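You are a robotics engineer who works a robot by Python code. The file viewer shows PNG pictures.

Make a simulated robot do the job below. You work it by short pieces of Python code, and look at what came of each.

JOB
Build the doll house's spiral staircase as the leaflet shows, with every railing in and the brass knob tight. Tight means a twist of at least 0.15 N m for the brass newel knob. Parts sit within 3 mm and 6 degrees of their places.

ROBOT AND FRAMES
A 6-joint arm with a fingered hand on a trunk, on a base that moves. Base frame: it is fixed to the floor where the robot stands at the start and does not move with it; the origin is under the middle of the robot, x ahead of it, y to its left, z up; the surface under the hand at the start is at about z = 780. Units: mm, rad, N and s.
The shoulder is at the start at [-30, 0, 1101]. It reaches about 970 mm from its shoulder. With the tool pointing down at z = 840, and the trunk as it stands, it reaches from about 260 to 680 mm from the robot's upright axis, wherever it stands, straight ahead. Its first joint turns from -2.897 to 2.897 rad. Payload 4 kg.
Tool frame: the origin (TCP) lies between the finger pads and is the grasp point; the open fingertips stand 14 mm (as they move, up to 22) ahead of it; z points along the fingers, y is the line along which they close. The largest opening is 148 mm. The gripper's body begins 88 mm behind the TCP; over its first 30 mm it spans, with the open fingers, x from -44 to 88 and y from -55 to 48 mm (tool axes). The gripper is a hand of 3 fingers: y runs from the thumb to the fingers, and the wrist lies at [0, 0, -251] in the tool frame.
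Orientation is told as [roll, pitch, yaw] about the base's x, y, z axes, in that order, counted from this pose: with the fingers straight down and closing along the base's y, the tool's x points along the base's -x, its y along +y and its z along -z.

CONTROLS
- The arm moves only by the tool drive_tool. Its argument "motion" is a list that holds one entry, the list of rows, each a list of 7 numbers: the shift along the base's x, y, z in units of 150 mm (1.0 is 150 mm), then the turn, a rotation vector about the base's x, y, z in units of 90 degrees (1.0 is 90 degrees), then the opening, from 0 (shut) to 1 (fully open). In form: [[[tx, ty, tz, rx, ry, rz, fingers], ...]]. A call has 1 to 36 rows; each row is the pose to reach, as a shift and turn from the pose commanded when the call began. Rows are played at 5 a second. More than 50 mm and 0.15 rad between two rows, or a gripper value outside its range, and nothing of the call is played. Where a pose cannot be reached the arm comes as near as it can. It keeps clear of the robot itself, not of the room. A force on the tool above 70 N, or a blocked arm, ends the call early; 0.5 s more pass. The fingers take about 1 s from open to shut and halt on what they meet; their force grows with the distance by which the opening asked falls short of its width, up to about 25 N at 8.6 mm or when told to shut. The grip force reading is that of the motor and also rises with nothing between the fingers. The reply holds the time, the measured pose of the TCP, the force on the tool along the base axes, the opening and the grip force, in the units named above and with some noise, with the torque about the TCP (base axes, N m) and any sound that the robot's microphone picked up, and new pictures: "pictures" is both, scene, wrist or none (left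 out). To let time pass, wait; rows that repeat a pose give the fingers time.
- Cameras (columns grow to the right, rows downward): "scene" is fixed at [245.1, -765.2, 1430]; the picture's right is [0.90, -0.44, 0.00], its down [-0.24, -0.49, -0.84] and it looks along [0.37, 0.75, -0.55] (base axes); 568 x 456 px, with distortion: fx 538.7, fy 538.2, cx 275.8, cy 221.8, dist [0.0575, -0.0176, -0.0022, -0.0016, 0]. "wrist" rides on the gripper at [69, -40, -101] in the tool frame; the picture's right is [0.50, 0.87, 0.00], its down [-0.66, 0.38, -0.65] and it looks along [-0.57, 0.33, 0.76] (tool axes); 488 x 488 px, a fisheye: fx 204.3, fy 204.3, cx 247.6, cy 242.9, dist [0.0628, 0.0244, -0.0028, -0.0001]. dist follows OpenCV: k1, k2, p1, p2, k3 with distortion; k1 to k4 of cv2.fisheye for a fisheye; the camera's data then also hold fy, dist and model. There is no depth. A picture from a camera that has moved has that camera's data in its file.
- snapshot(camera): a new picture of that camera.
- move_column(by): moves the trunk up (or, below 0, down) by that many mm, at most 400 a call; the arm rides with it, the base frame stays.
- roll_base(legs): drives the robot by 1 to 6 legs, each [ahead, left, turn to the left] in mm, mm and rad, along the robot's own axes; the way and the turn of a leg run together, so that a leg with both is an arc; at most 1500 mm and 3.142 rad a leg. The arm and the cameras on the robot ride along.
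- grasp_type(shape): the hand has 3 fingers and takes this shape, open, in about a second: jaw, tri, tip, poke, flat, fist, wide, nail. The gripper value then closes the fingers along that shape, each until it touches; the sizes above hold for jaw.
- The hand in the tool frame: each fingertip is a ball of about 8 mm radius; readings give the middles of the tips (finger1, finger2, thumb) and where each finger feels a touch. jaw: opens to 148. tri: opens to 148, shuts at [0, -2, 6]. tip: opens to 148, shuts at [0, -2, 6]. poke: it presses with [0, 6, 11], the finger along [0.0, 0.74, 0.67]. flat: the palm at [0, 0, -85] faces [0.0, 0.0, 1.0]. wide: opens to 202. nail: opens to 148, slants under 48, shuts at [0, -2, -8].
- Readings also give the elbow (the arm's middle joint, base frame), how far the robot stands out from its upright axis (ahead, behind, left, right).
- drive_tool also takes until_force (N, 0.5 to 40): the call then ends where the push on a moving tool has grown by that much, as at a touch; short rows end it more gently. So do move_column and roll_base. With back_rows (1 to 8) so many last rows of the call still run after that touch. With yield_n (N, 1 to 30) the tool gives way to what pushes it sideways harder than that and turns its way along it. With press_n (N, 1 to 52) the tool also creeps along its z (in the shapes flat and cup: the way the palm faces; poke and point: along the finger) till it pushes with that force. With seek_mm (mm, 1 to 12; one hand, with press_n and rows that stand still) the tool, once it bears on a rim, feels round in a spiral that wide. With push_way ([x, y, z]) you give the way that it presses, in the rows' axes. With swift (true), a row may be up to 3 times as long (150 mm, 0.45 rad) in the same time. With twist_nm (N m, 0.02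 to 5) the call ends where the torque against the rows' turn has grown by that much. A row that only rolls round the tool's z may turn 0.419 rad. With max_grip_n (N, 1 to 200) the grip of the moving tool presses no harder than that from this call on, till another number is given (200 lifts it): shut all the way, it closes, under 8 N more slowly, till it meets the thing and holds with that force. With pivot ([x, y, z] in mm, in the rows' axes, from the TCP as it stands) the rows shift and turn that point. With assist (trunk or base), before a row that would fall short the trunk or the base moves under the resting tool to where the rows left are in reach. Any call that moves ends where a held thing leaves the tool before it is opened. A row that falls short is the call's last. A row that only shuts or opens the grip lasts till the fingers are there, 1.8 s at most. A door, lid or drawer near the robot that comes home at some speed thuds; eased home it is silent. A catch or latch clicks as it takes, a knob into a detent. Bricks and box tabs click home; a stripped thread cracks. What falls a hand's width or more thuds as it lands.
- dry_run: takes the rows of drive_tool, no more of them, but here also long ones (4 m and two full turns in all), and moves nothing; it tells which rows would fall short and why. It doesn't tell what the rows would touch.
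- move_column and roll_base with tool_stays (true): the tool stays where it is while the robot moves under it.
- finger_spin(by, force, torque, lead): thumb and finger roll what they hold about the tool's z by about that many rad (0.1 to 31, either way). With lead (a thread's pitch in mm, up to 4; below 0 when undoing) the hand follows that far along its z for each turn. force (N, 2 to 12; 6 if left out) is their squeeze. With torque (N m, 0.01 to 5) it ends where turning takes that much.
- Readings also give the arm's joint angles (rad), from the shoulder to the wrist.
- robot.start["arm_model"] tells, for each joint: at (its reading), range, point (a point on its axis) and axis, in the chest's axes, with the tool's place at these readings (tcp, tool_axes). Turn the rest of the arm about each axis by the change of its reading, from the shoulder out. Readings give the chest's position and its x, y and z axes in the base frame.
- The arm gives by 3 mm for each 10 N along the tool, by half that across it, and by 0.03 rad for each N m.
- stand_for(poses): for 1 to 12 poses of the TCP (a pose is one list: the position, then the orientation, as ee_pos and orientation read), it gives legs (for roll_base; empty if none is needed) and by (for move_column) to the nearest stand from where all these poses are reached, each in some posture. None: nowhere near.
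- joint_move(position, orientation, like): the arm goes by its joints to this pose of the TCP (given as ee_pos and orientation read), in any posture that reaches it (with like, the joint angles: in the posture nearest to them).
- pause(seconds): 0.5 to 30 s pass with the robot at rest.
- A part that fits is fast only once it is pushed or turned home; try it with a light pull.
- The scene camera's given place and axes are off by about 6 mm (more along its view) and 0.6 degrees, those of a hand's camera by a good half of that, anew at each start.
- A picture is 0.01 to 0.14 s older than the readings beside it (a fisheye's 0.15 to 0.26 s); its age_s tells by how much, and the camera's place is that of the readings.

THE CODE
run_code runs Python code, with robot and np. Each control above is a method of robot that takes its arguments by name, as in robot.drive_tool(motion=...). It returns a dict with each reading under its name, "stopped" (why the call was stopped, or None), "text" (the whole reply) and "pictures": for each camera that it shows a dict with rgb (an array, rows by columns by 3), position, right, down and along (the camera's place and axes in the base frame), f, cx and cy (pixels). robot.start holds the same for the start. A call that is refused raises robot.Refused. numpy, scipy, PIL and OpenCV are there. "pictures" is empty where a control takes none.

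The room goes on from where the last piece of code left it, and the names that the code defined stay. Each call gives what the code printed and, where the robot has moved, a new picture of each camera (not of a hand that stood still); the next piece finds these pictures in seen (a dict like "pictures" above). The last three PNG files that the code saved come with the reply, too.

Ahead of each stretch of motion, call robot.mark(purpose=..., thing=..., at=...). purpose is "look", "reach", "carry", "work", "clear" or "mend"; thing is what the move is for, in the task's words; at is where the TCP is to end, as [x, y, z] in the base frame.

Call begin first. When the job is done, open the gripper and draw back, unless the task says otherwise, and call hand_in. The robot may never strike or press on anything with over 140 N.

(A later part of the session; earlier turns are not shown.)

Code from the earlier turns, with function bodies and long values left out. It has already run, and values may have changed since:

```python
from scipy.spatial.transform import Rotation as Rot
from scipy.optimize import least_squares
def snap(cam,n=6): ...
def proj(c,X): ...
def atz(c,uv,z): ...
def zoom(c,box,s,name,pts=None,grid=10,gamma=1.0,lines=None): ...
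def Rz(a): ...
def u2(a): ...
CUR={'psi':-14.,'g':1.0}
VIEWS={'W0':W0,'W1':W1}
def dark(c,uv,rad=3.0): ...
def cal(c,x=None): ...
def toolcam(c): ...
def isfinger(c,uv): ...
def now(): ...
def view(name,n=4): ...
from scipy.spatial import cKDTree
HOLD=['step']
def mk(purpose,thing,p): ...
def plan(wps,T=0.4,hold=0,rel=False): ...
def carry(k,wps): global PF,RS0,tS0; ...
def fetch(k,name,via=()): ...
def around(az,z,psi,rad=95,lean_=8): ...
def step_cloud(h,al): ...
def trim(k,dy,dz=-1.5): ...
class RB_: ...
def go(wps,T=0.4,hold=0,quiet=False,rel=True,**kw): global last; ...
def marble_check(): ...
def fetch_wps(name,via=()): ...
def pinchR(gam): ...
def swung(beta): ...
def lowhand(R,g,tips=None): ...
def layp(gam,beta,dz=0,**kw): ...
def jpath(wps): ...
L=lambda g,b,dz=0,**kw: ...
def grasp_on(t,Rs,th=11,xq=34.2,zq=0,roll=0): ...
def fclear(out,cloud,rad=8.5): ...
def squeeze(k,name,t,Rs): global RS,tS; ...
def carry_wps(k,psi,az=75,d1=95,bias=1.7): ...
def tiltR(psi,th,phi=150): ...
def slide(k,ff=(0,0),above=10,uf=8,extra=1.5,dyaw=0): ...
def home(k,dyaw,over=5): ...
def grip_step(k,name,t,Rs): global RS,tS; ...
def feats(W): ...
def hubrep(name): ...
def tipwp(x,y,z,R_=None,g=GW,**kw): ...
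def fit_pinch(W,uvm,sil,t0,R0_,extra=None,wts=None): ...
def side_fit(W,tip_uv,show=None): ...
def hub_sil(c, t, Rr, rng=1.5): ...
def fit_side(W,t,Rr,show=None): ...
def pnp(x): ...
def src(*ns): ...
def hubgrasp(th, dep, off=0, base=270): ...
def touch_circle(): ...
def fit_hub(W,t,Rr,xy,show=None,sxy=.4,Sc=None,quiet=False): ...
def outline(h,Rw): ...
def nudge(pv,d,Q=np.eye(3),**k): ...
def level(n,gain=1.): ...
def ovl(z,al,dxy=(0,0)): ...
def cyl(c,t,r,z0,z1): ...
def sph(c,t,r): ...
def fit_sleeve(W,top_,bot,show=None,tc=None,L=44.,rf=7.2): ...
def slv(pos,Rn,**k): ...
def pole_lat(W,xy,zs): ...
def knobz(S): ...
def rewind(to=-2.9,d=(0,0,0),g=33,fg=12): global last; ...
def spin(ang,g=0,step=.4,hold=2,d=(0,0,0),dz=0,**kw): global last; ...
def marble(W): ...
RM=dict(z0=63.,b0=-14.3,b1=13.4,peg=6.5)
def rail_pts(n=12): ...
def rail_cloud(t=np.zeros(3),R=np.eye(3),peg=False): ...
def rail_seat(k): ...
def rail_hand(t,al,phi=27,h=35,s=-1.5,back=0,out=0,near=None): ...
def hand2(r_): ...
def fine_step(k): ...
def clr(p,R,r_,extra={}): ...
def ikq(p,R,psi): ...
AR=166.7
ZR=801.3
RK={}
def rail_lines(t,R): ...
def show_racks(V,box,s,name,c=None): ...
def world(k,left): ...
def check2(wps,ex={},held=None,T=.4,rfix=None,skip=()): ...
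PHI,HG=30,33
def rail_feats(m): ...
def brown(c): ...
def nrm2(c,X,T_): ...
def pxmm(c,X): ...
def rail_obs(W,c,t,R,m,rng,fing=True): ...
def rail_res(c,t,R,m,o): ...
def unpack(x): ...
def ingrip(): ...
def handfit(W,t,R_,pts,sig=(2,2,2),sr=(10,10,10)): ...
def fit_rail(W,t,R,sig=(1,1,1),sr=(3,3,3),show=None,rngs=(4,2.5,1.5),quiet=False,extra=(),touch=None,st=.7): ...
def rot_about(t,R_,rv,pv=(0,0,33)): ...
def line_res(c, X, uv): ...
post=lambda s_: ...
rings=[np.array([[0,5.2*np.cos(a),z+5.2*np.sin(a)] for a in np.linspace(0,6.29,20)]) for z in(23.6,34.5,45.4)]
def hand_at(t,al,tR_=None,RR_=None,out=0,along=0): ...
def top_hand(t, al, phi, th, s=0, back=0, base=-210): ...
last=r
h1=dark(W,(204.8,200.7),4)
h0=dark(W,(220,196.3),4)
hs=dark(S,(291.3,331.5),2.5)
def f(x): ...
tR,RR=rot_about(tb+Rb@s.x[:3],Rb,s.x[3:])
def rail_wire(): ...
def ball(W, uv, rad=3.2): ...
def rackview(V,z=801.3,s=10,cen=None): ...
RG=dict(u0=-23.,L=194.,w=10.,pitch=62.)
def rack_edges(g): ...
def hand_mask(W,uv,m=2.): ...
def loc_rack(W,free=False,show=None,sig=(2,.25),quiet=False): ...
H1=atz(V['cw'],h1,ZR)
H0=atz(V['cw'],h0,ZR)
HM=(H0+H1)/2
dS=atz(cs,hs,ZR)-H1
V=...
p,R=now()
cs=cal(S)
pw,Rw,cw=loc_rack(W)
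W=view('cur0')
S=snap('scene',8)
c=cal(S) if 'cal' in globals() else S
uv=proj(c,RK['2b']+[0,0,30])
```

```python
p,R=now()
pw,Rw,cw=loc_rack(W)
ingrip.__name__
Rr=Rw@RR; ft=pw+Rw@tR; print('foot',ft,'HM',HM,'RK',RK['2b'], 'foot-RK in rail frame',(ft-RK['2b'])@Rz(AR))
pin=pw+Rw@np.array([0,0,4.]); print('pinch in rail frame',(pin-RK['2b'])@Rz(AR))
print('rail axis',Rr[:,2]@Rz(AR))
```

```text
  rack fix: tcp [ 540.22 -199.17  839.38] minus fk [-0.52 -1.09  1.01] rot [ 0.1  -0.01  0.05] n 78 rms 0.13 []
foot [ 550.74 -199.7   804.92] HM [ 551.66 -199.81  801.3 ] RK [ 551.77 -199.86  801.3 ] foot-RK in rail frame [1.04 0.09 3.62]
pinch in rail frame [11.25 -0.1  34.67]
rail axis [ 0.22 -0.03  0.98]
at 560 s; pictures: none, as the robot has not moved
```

```python
p,R=now();tg=p-7.2*u2(AR)+[0,0,-3.2]
mk('mend','railing',tg)
r=go([dict(p=p-5.5*u2(AR)+[0,0,.2],v=15),dict(p=p-7.2*u2(AR)+[0,0,-.5],v=12),dict(p=tg,v=10)],hold=2,until_force=4)
W=view('rb5');S=snap('scene',8)
pw,Rw,cw=loc_rack(W);pin=pw+Rw@np.array([0,0,4.]); print('pinch in rail frame',(pin-RK['2b'])@Rz(AR))
zoom(W,(170,150,330,310),6,'w.png',grid=10,gamma=.8,lines=[proj(cw,l) for l in rail_lines(RK['2b'],Rz(AR))])
zoom(S,(270,305,320,350),20,'s2.png',grid=10,gamma=.8)
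print(last['fingertips'],last['touch'])
```

```text
t:561.5 | stopped:stopped in row 7: the force on the tool changed by as much as was asked; the commanded pose now lies on the row's line, as far along as the tool got | force:[-0.8, -0.2, 1.2] | torque:[0.01, 0.04, 0.0] | grip_width:7.6 | gripper_force:6.7 | fingertips:[[5.8, 1.6, 2.9], [-6.9, 6.1, 4.1], [0.2, -8.9, 5.0]] | joint angles:[0.531, 0.902, 0.0, 1.29, 0.613, 1.178, -1.864] {'touch': [None, [-3.5, 3.0, 4.0], [-0.9, -3.7, 5.0]], "joints allow a turn about the tool's z of": [4.887, -1.047], 'stopped in row 7': "the force on the tool changed by as much as was asked; the commanded pose now lies on the row's line, as far along as the tool got"}
  at [ 546.03 -200.65  837.62] psi -47.7 miss [-1.72 -0.92  2.45] fk-cmd [0. 0. 0.] rows 8
  rack fix: tcp [ 546.17 -201.25  837.97] minus fk [ 0.14 -0.6   0.35] rot [ 0.14 -0.02  0.03] n 75 rms 0.10 []
pinch in rail frame [ 4.98  0.56 33.26]
[[5.8, 1.6, 2.9], [-6.9, 6.1, 4.1], [0.2, -8.9, 5.0]] [None, [-3.5, 3.0, 4.0], [-0.9, -3.7, 5.0]]
at 562 s; pictures: scene, wrist, w.png, s2.png
```

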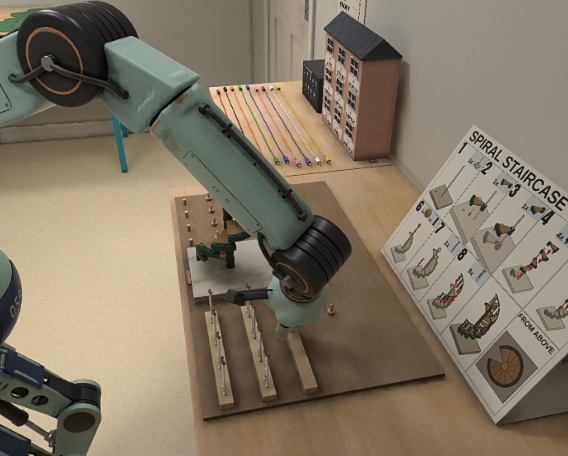

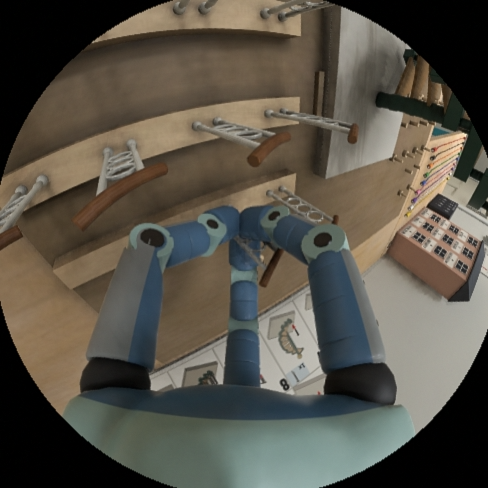

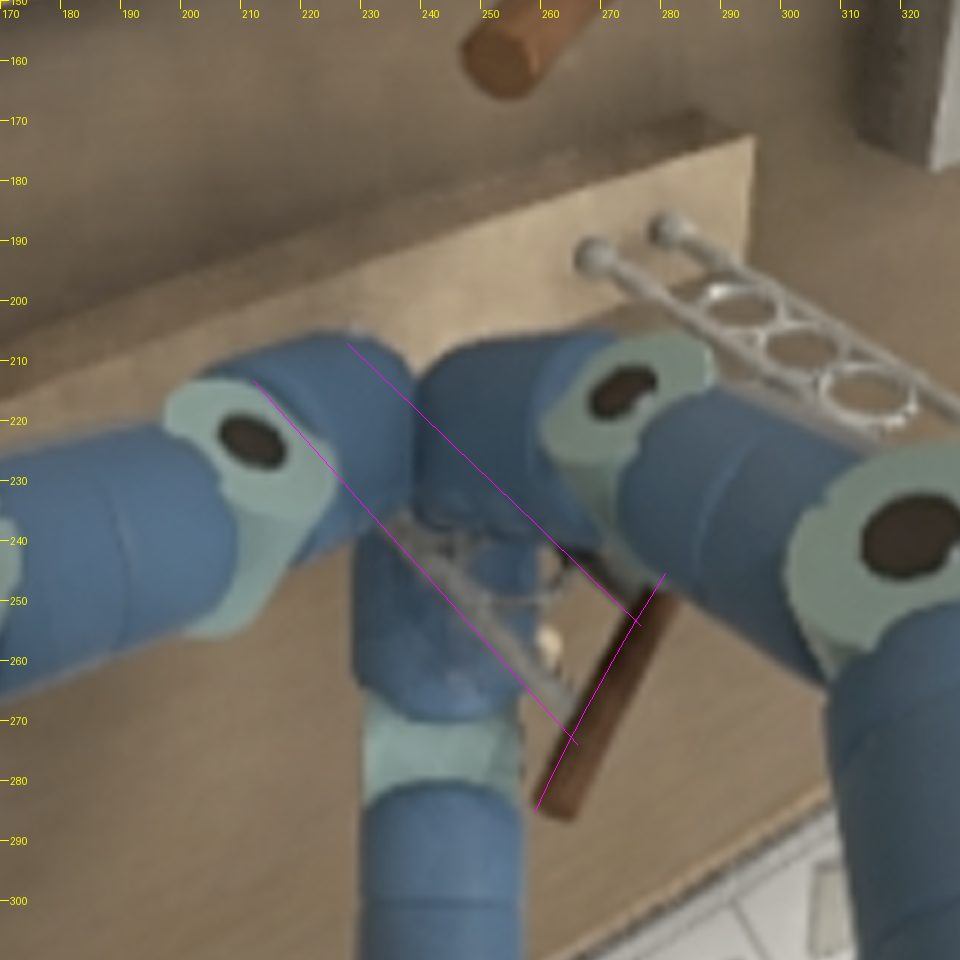

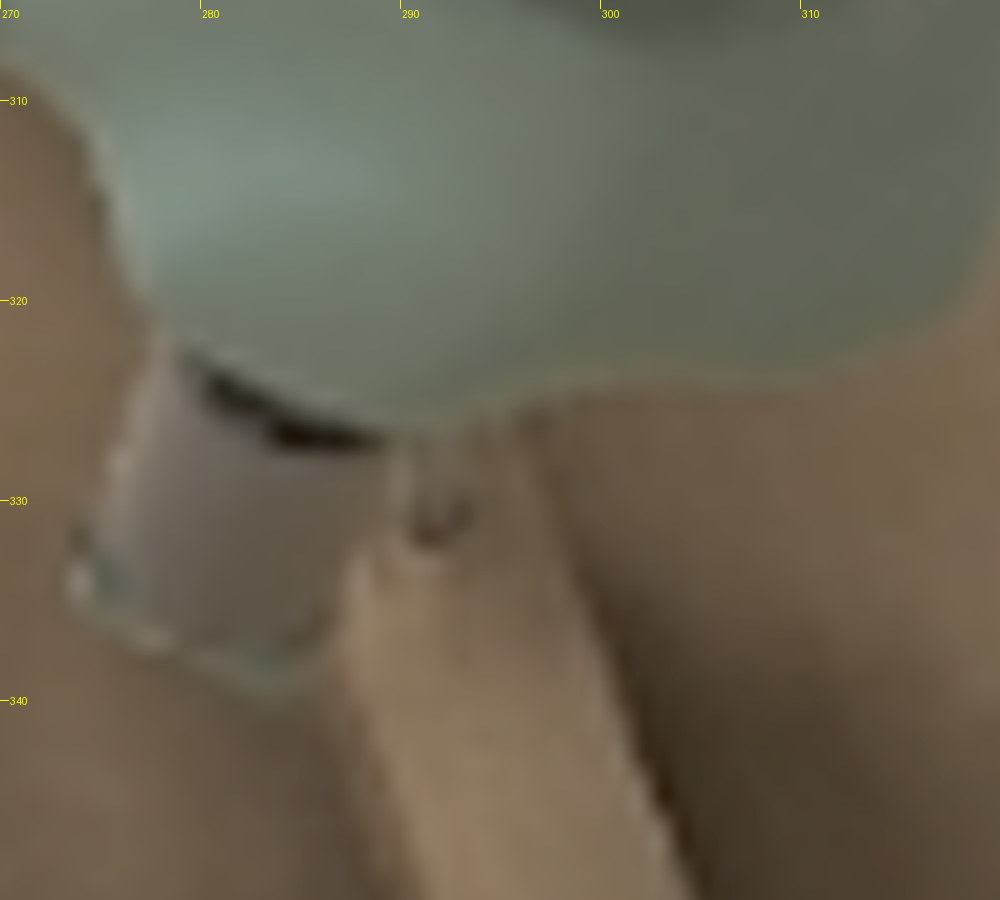

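```python
p,R=now();off=pw-p
pg,Rg,psg=rail_hand(RK['2b'],AR,phi=30,h=45,s=3.5)
print(pg,psg,p,np.degrees(Rot.from_matrix(Rg@R.T).as_rotvec()))
CUR['g']=8/148
mk('mend','railing',pg-off)
wps=[dict(g=24,t=.5),dict(t=.3)]
r=go(wps,hold=1);HOLD[0]=None
W=view('rb6');pw,Rw,cw=loc_rack(W)
zoom(W,(170,150,330,310),6,'w.png',grid=10,gamma=.8,lines=[proj(cw,l) for l in rail_lines(RK['2b'],Rz(AR))])
```

```text
[ 547.91 -201.    849.76] -43.30000000000001 [ 546.03 -200.65  837.62] [-1.63  0.17  4.34]
t:563.6 | force:[0.3, 0.0, -0.2] | torque:[0.0, 0.01, 0.02] | grip_width:23.8 | gripper_force:0.1 | fingertips:[[17.6, 10.3, 5.9], [-16.6, 8.4, 5.7], [-0.1, -20.5, 5.6]] | joint angles:[0.531, 0.902, 0.0, 1.29, 0.614, 1.176, -1.864] {'mean force': [0.01, -0.07, 0.28], "joints allow a turn about the tool's z of": [4.887, -1.047]}
  at [ 546.54 -201.06  837.44] psi -47.8 miss [ 0.51 -0.41 -0.18] fk-cmd [ 0.51 -0.41 -0.18] rows 7
  rack fix: tcp [ 546.28 -201.19  837.75] minus fk [-0.25 -0.13  0.31] rot [ 0.04 -0.05  0.03] n 74 rms 0.11 []
at 564 s; pictures: scene, wrist, w.png
```

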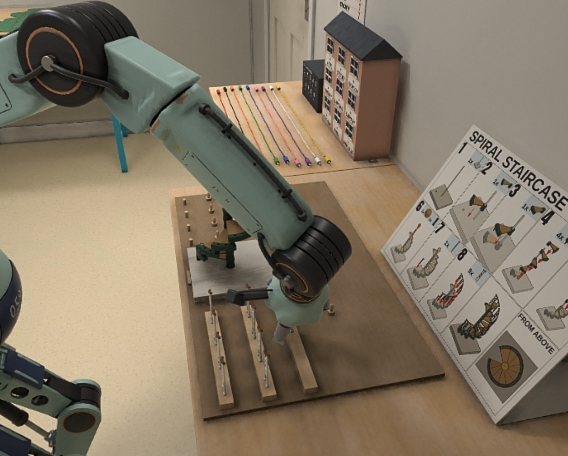

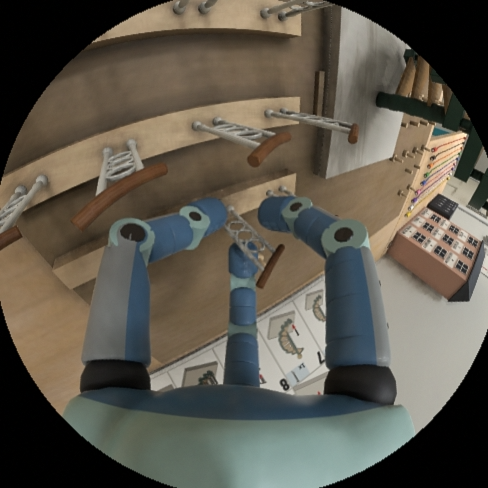

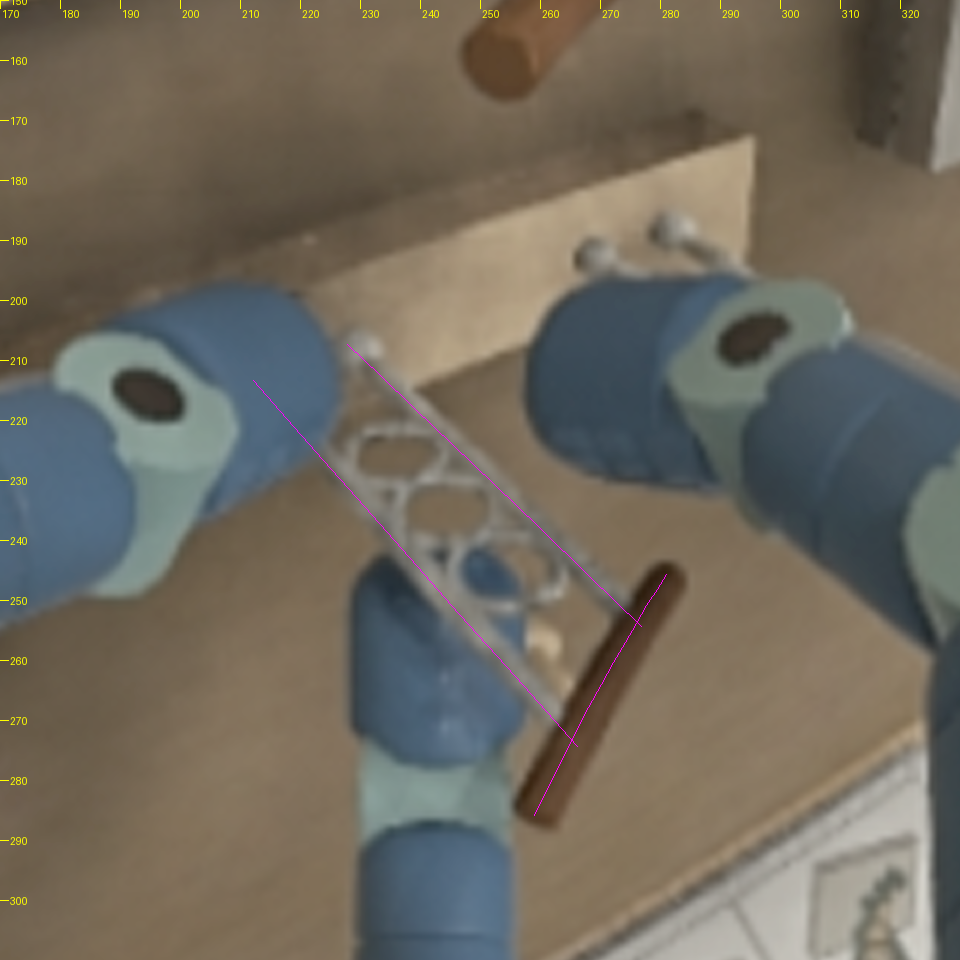

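```python
p,R=now();off=pw-p
pa,Ra,psa=rail_hand(RK['2b'],AR,phi=30,h=45.3,s=4)
pg,Rg,psg=rail_hand(RK['2b'],AR,phi=30,h=45.3,s=2)
wps=[dict(p=pa-off,R=Ra,psi=psa,g=24,v=30)]
ex={'Rme':rail_cloud(RK['2b'],Rz(AR))-off}
check2(wps,ex,rfix=20)
for r_ in (20,14,10,8):
    pp,_,_=rail_hand(RK['2b'],AR,phi=30,h=45.3,s=np.interp(r_,[8,20],[2,4]))
    S_=hand2(r_);X=pp+S_[:,:3]@Rg.T;hr=RK['2b']+rail_pts(40)@Rz(AR).T
    d=cKDTree(hr).query(X)[0]-S_[:,3]-2.1;print(r_,d[:18].min().round(1),d[18:36].min().round(1),d[36:54].min().round(1))
mk('mend','railing',pg-off)
r=go(wps,hold=2)
W=view('rb7');pw,Rw,cw=loc_rack(W);print('pinch',(pw+Rw@[0,0,4]-RK['2b'])@Rz(AR))
zoom(W,(170,150,330,310),6,'w.png',grid=10,gamma=.8,lines=[proj(cw,l) for l in rail_lines(RK['2b'],Rz(AR))])
```

```text
rows 5 {'Rme': (5.1, 4.0, 1)} J5 0.56..0.61 J6min 1.18 J7 -1.88..-1.87 J4min 1.26 err 0.0 maxdq 0.02
20 5.3 11.4 21.5
14 0.8 7.8 15.9
10 -1.1 5.7 12.4
8 -1.9 4.8 10.7
t:565.1 | force:[-0.2, -0.6, -0.5] | torque:[-0.02, -0.04, -0.04] | grip_width:23.8 | gripper_force:0.1 | fingertips:[[17.6, 10.3, 5.9], [-16.6, 8.4, 5.7], [-0.1, -20.5, 5.6]] | joint angles:[0.515, 0.89, 0.0, 1.262, 0.56, 1.208, -1.88] {'mean force': [-0.01, -0.3, 0.25], "joints allow a turn about the tool's z of": [4.887, -1.047]}
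  at [ 547.94 -200.39  848.54] psi -43.1 miss [ 0.26  0.36 -1.21] fk-cmd [ 0.77 -0.05 -1.39] rows 7
  rack fix: tcp [ 547.32 -201.12  848.92] minus fk [-0.61 -0.73  0.37] rot [ 0.01  0.04 -0.12] n 90 rms 0.14 []
pinch [ 4.04  0.25 44.15]
at 565 s; pictures: scene, wrist, w.png
```

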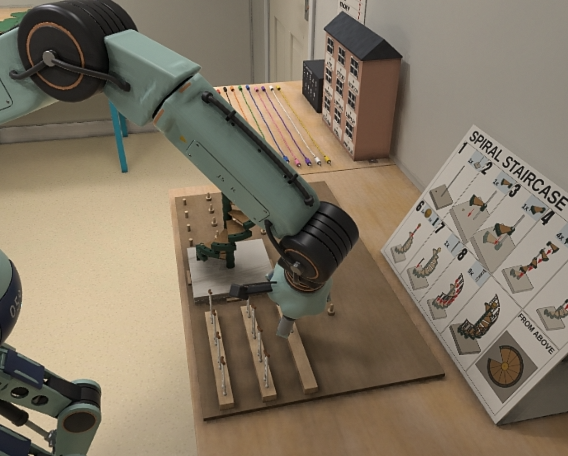

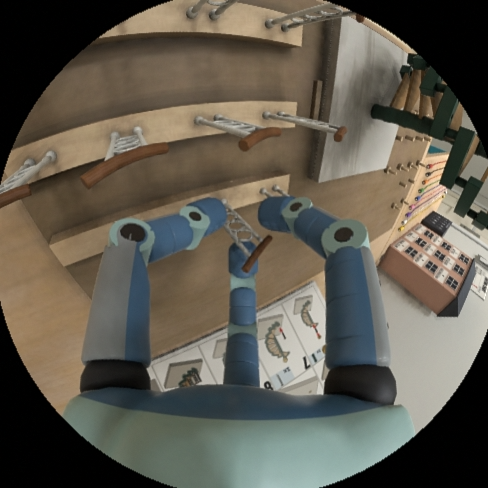

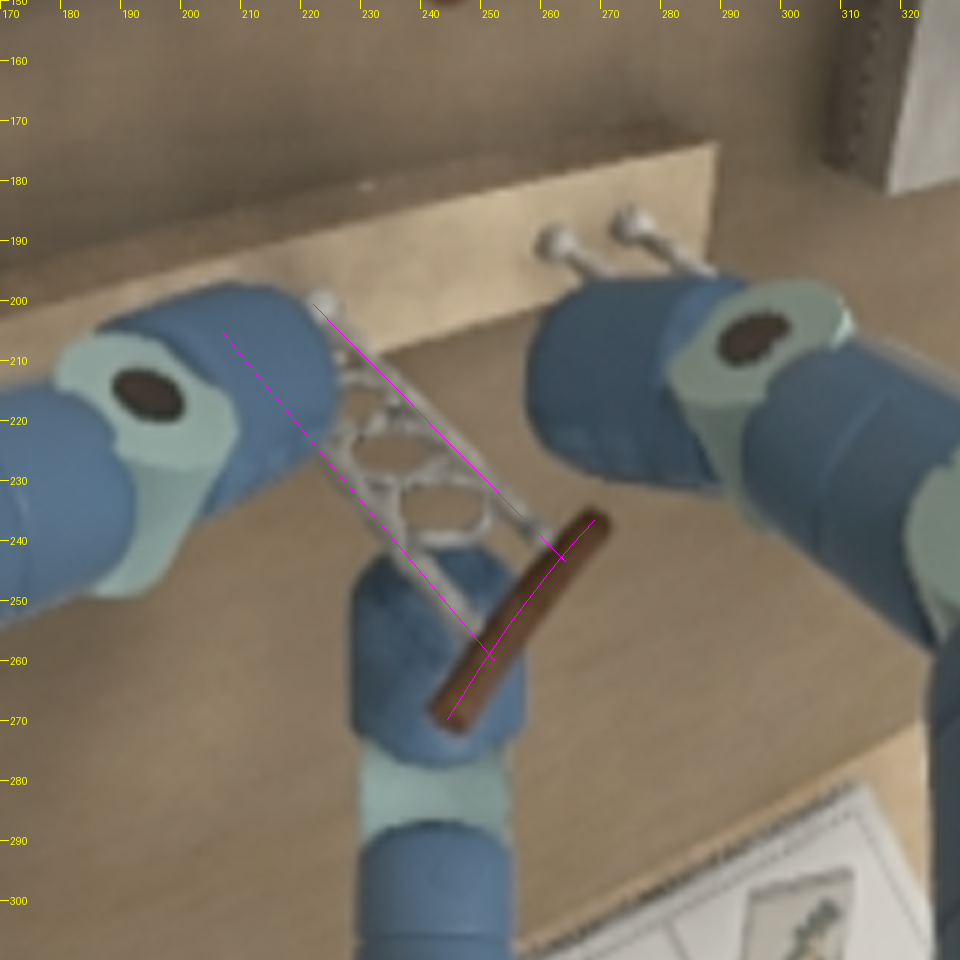

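```python
p,R=now();off=pw-p
mk('mend','railing',pg-off)
r=go([dict(p=pg-off,R=Rg,psi=psg,g=0,t=.7),dict(t=.6)],hold=2,max_grip_n=8)
HOLD[0]='rail'
W=view('rb8');pw,Rw,cw=loc_rack(W);print('pinch',(pw+Rw@[0,0,4]-RK['2b'])@Rz(AR))
zoom(W,(170,150,330,310),6,'w.png',grid=10,gamma=.8,lines=[proj(cw,l) for l in rail_lines(RK['2b'],Rz(AR))])
tR=(RK['2b']-pw)@Rw;RR=Rw.T@Rz(AR);ingrip()
```

```text
t:568.4 | force:[-0.1, -0.3, 0.0] | torque:[0.01, 0.0, -0.01] | grip_width:10.0 | gripper_force:7.6 | fingertips:[[7.7, 3.3, 3.2], [-8.0, 5.2, 3.1], [0.5, -10.1, 4.6]] | joint angles:[0.513, 0.89, 0.0, 1.253, 0.56, 1.215, -1.873] {'mean force': [-0.02, 0.28, 0.05], 'touch': [[2.3, 5.3, 4.4], [-2.0, 1.8, 3.2], [-4.6, -6.2, 4.9]], "joints allow a turn about the tool's z of": [4.887, -1.047]}
  at [ 550.44 -200.39  851.17] psi -43.2 miss [0.46 0.23 1.49] fk-cmd [1.07 0.19 0.37] rows 11
  rack fix: tcp [ 549.44 -201.14  850.93] minus fk [-1.   -0.75 -0.24] rot [ 0.03  0.   -0.07] n 89 rms 0.12 []
pinch [ 1.98 -0.22 46.17]
  tips [[7.0, -5.6, 50.2], [-7.5, -0.2, 47.2], [7.5, 6.8, 41.4]] touch [[1.3, -5.4, 48.7], [-0.7, -0.3, 47.1], [1.1, 6.0, 41.5]]
  foot [ 552.77 -199.14  801.54] yaw 166.8 lean out -0.0 along -0.0
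at 568 s; pictures: scene, wrist, w.png
```

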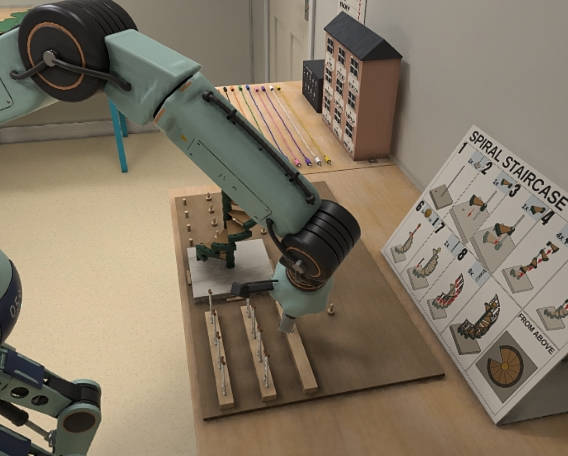

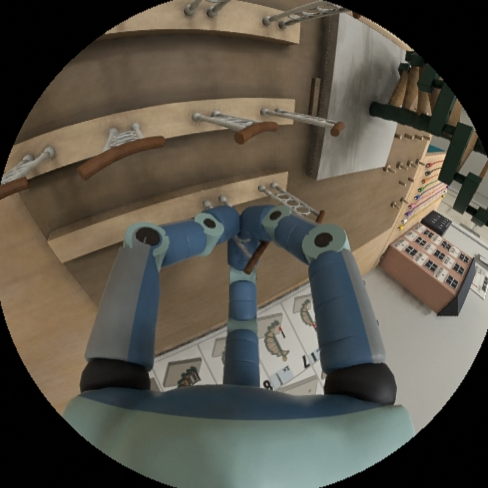

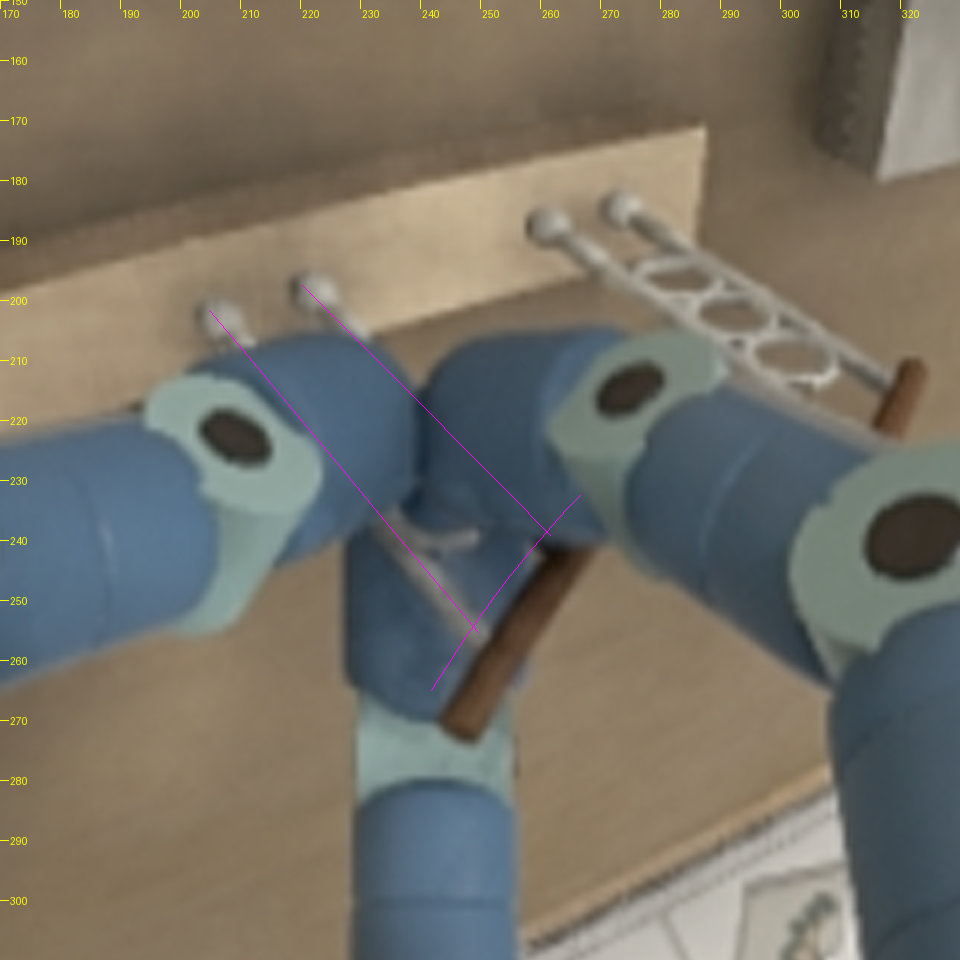

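```python
t1,R1=fit_rail(W,tR,RR,sig=(1.5,1.5,1.5),sr=(4,4,4),show='f0.png',rngs=(6,3,1.5),touch=last['touch'])
tR,RR=t1,R1;ingrip()
p,R=now()
mk('carry','railing',p+[0,0,16])
r=go([dict(p=p+[0,0,16],v=25)],hold=2)
W=view('rb9');pw,Rw,cw=loc_rack(W)
t1,R1=fit_rail(W,tR,RR,sig=(1.5,1.5,1.5),sr=(5,5,5),show='f1.png',rngs=(6,3,1.5),touch=last['touch'])
zoom(W,(170,150,330,310),6,'w.png',grid=10,gamma=.8)
```

```text
rail fit d [ 0.44 -0.02  3.33  0.91 -4.28 -0.  ] sd [0.46 0.3  0.44 0.65 1.33 1.8 ] foot sd [1.09 0.6  0.43] n 11 [False  True] 16 cost 12.0
  tips [[7.4, -5.4, 46.5], [-7.3, -0.0, 44.5], [7.2, 6.9, 37.4]] touch [[1.7, -5.2, 45.4], [-0.4, -0.1, 43.9], [0.9, 6.0, 38.1]]
  foot [ 549.68 -198.96  804.97] yaw 166.7 lean out -4.3 along -1.0
t:570.1 | force:[-0.4, -0.4, -0.1] | torque:[0.03, -0.01, 0.0] | grip_width:9.3 | gripper_force:8.3 | fingertips:[[7.7, 3.3, 3.2], [-7.7, 3.5, 4.3], [0.5, -10.1, 4.6]] | joint angles:[0.515, 0.864, 0.0, 1.258, 0.555, 1.236, -1.861] {'mean force': [0.1, -0.32, -0.12], 'touch': [[2.1, 6.1, 4.5], [-3.0, 1.3, 4.0], [-4.4, -6.0, 3.1]], "joints allow a turn about the tool's z of": [4.712, -1.047]}
  at [ 549.73 -199.88  866.23] psi -43.3 miss [-0.71  0.51 -0.94] fk-cmd [ 0.36  0.7  -0.57] rows 8
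  rack fix: tcp [ 549.72 -201.03  867.13] minus fk [-0.01 -1.15  0.9 ] rot [0.09 0.02 0.02] n 101 rms 0.24 []
rail fit d [-0.34  0.25 -0.07  2.05  1.81 -2.06] sd [0.43 0.31 0.38 0.57 1.13 1.72] foot sd [0.95 0.63 0.38] n 11 [False  True] 15 cost 9.1
at 570 s; pictures: scene, wrist, f0.png, f1.png, w.png
```

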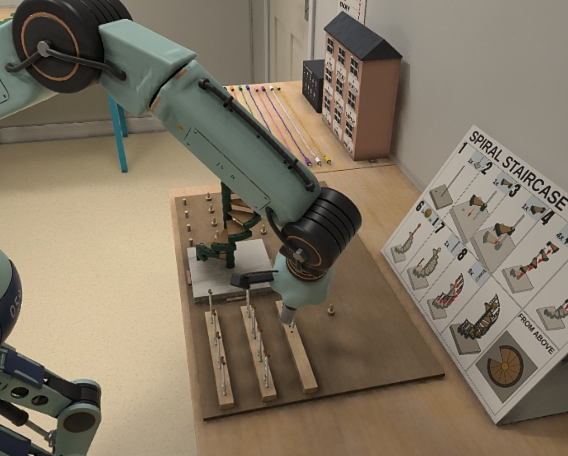

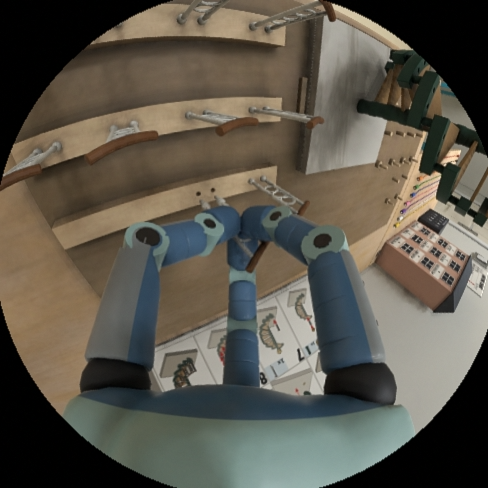

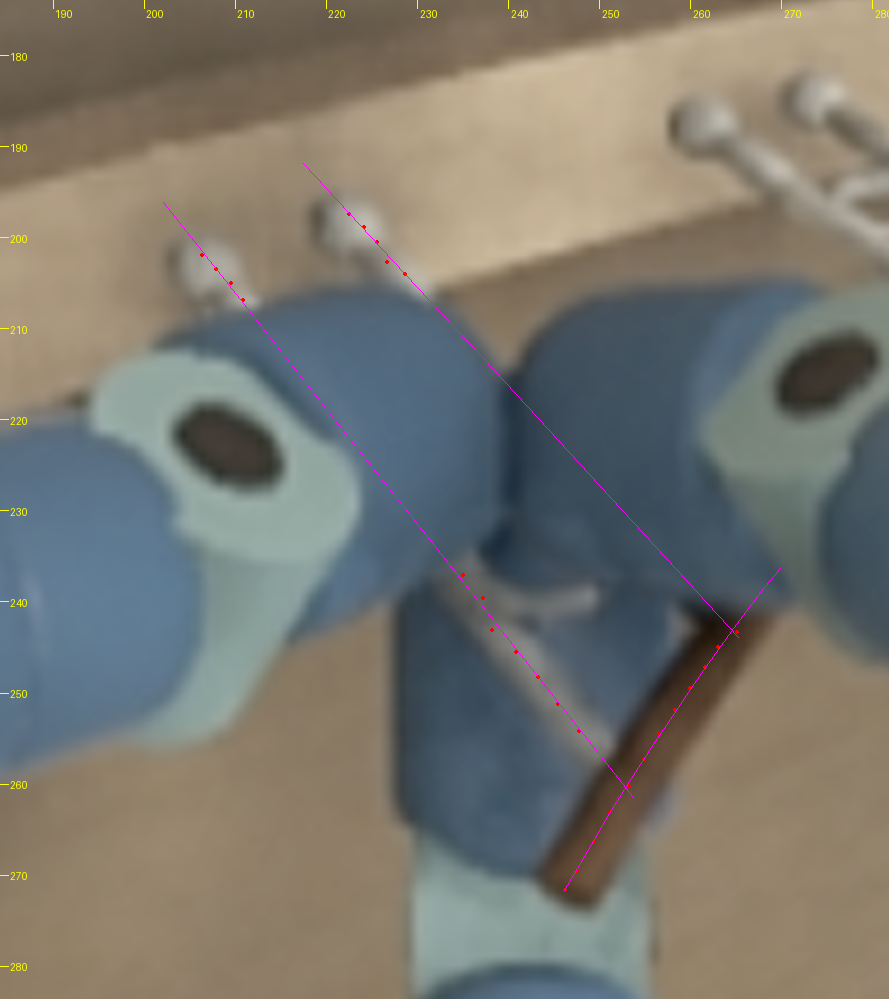

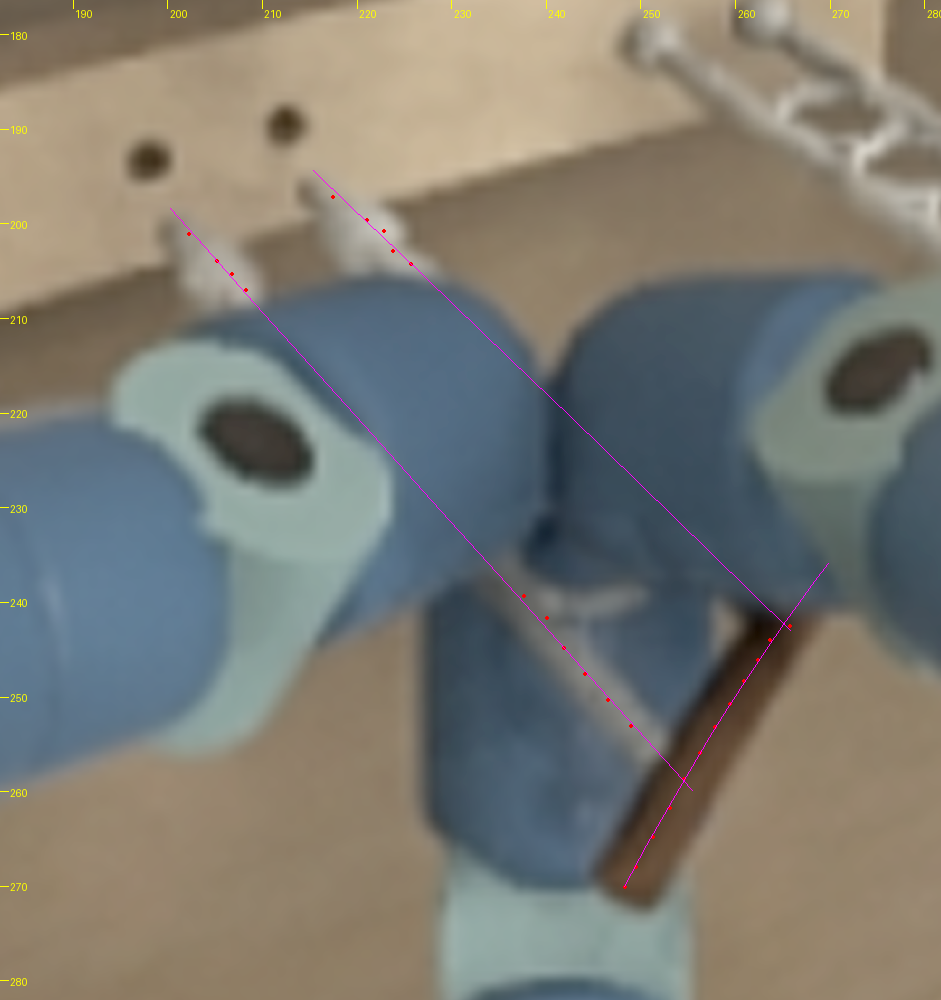

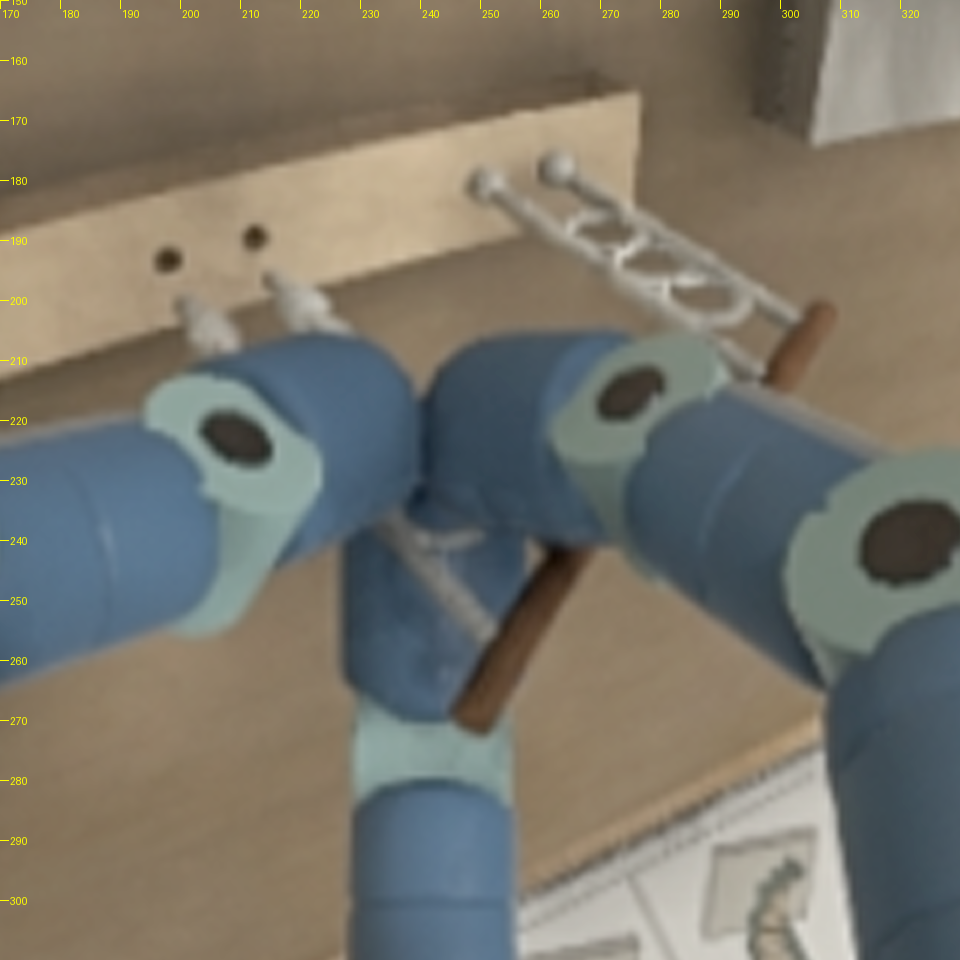

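```python
tR,RR=t1,R1;ingrip()
S=snap('scene',16);cS=cal(S)
ft=pw+Rw@tR+dS;Rr=Rw@RR
L=rail_lines(ft,Rr)+[ft+np.array([[0,s_*6.45,z] for z in(0,-RM['peg'])])@Rr.T for s_ in(1,-1)]
zoom(S,(272,300,312,340),25,'s2.png',grid=10,gamma=.8,lines=[proj(cS,l) for l in L],pts=proj(cS,np.array([H0+dS,H1+dS])))
zoom(S,(272,300,312,340),25,'s3.png',grid=10,gamma=.7)
```

```text
tips [[7.6, -5.0, 47.0], [-6.2, 0.3, 42.5], [7.2, 7.0, 37.5]] touch [[1.3, -5.6, 46.0], [-1.0, 0.2, 42.8], [1.0, 6.7, 39.6]]
  foot [ 549.91 -200.17  819.91] yaw 164.7 lean out -2.5 along -3.0
at 570 s; pictures: s2.png, s3.png
```

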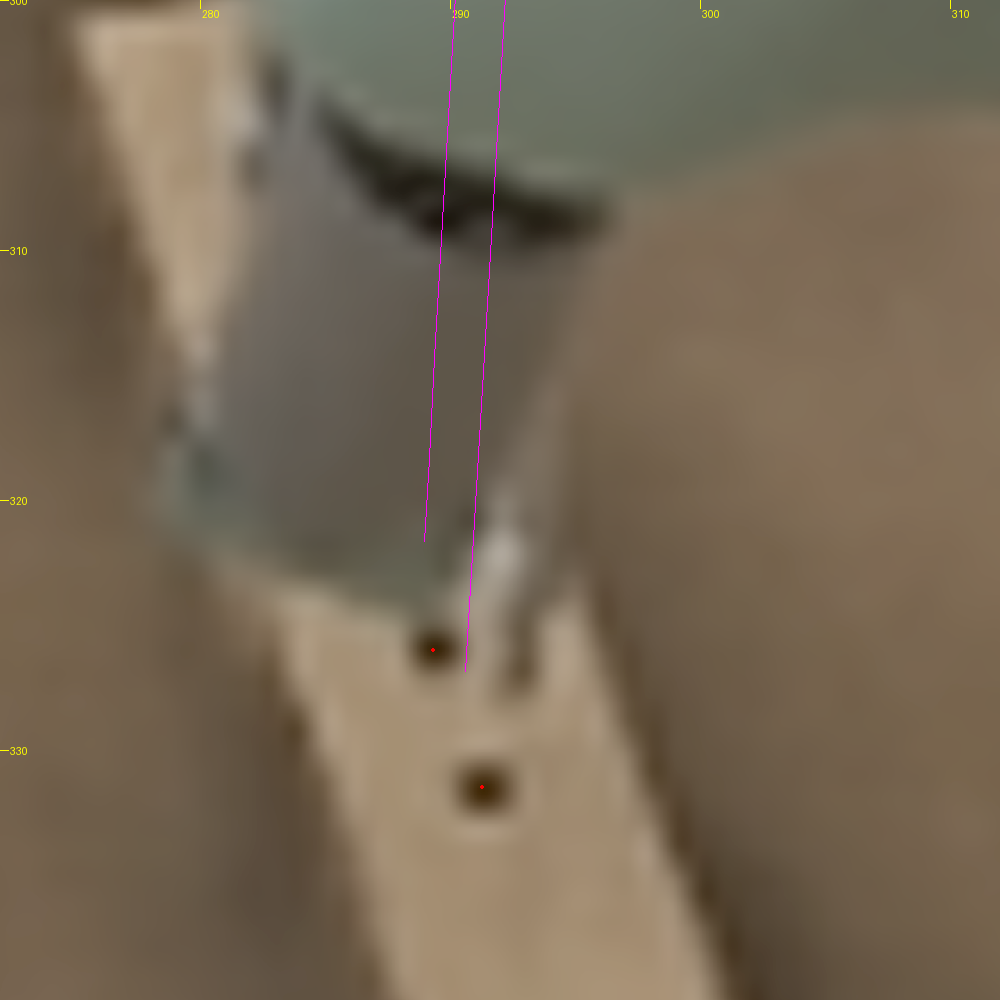

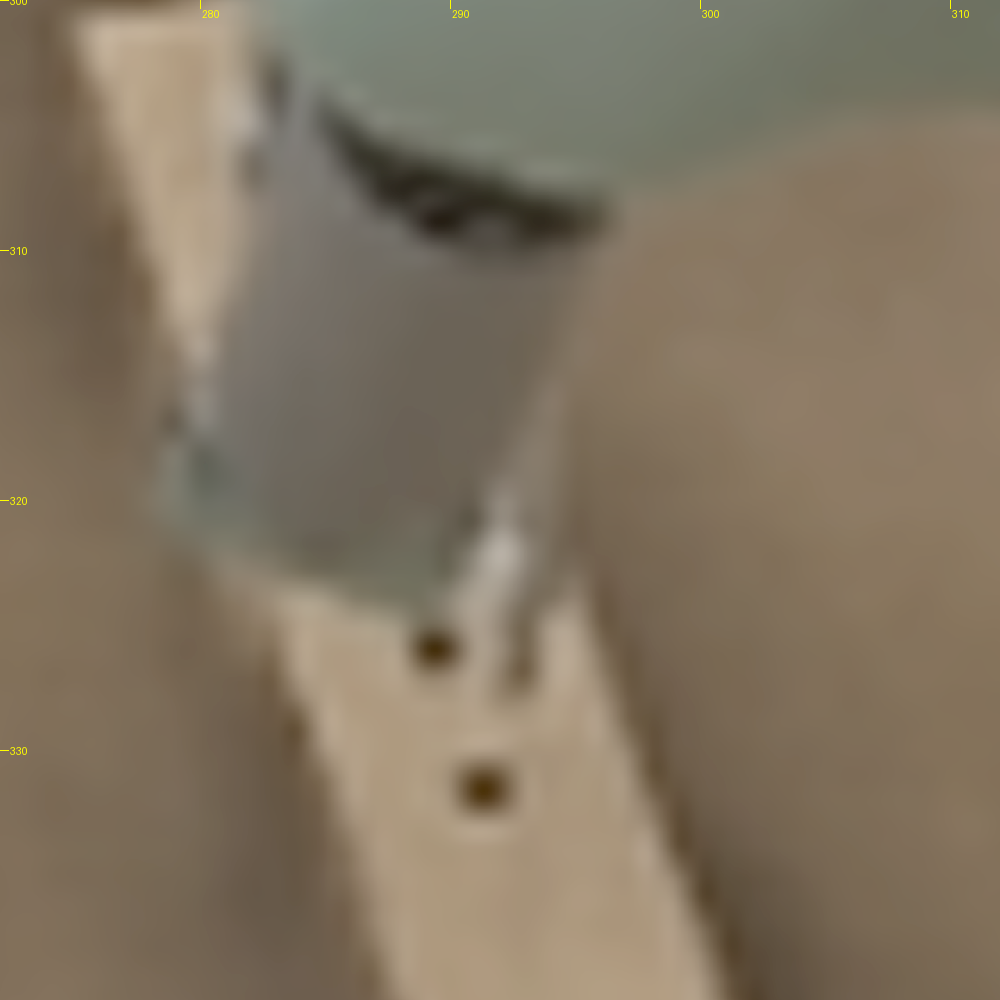

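```python
def fit2(W,t,R,pv=(0,0,44),sig=(1,1,1),sr=(3,3,3),rngs=(4,2.5,1.5),cons=None,show=None,quiet=False,zmin=4):
    c=toolcam(W);x=np.zeros(6);pv=np.array(pv,float)
    def pose(x): R1=R@Rot.from_rotvec(np.radians(x[3:])).as_matrix();return t+R@(pv+x[:3])-R1@pv,R1
    for rng in rngs:
        o=rail_obs(W,c,*pose(x),RM,rng);o['Pp']=rail_feats(RM)[4]
        for k in(-1.5,0,1.5): o['okp']&=~(isfinger(W,o['qp']+k*o['np'])&(o['zp']<44))
        o['okp']&=(o['zp']>zmin)
        if HOLD[0]=='rail':
            for k in(3,): o['oke']&=~isfinger(W,o['qe']+k*o['te'])|np.array([PHI<0,PHI>0])
        f=lambda x:np.concatenate([rail_res(c,*pose(x),RM,o),x[:3]/sig,x[3:]/sr]+([cons(*pose(x))] if cons else []))
        s=least_squares(f,x,loss='soft_l1',f_scale=1.5);x=s.x
    t1,R1=pose(x);C=np.linalg.inv(s.jac.T@s.jac);J=np.array([(pose(x+1e-3*e)[0]-t1)@R1/1e-3 for e in np.eye(6)]).T
    if not quiet: print('fit d',x,'sd',np.sqrt(np.diag(C)),'foot sd',np.sqrt(np.diag(J@C@J.T)),'n',o['okr'].sum(),o['oke'],o['okp'].sum(),'cost %.1f'%s.cost,'w',np.median(o['wr'][o['okr']]).round(2))
    if show:
        L=rail_lines(t1,R1)+[t1+np.array([[0,s_*6.45,z] for z in(0,-RM['peg'])])@R1.T for s_ in(1,-1)]+[t1+r_@R1.T for r_ in rings];uv=np.concatenate([proj(c,l) for l in L]);lo=uv.min(0)-18;hi=uv.max(0)+12
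        zoom(W,(lo[0],lo[1],hi[0],hi[1]),1000/(hi-lo).max(),show,gamma=.75,lines=[proj(c,l) for l in L],pts=np.r_[o['qr'][o['okr']],o['qe'][o['oke']],o['qp'][o['okp']],proj(c,t1+np.array([[0,6.45,1.2],[0,-6.45,1.2]])@R1.T)])
    return t1,R1
print(PHI,[r_.shape for r_ in rings])
def rel(W,t,R,n):
    Rw=Rz(AR).T@W['Rw']@R;return (W['pw']+W['Rw']@t-RK[n])@Rz(AR),np.degrees(Rot.from_matrix(Rw).as_rotvec())
for nm in ('rb6','rb7'):
    V=VIEWS[nm];t0=(RK['2b']-V['pw'])@V['Rw'];R0_=V['Rw'].T@Rz(AR);HOLD[0]=None
    a=fit2(V,t0,R0_,sig=(5,5,5),sr=(8,8,8),show='f0.png');print(nm,rel(V,*a,'2b'))
HOLD[0]='rail'
V=VIEWS['rb8'];t0=(RK['2b']-V['pw'])@V['Rw'];R0_=V['Rw'].T@Rz(AR)
cons=lambda t,R:np.concatenate([((t+R@np.array([0,s*6.45,-2])-t0)@R0_-[0,s*6.45,0])[:2]/.25 for s in(1,-1)])
a8=fit2(V,t0,R0_,sig=(5,5,5),sr=(8,8,8),rngs=(6,3,1.5),cons=cons,show='f1.png');print(rel(V,*a8,'2b'))
```

```text
30 [(20, 3), (20, 3), (20, 3)]
fit d [-3.14 -1.92 -2.15 -0.66 -0.98 -0.14] sd [2.36 1.21 1.43 0.62 1.02 2.7 ] foot sd [3.02 1.62 1.4 ] n 14 [ True  True] 33 cost 33.4 w 2.17
rb6 (array([-2.39, -2.42, -2.14]), array([-0.66, -0.98, -0.14]))
fit d [-12.01  -7.67  -9.11  -4.1    4.46   9.52] sd [1.54 0.89 1.   0.72 1.66 2.19] foot sd [2.69 1.02 1.17] n 14 [ True  True] 35 cost 49.4 w 2.39
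rb7 (array([-15.16, -11.08,  -8.86]), array([-4.1 ,  4.46,  9.52]))
fit d [-1.42 -0.66  2.84  0.45 -2.03  1.75] sd [0.98 0.47 1.06 0.49 1.2  1.35] foot sd [0.23 0.22 1.03] n 11 [False  True] 11 cost 18.0 w 2.03
(array([ 0.14, -0.29,  2.87]), array([ 0.45, -2.03,  1.75]))
at 570 s; pictures: f0.png, f1.png
```

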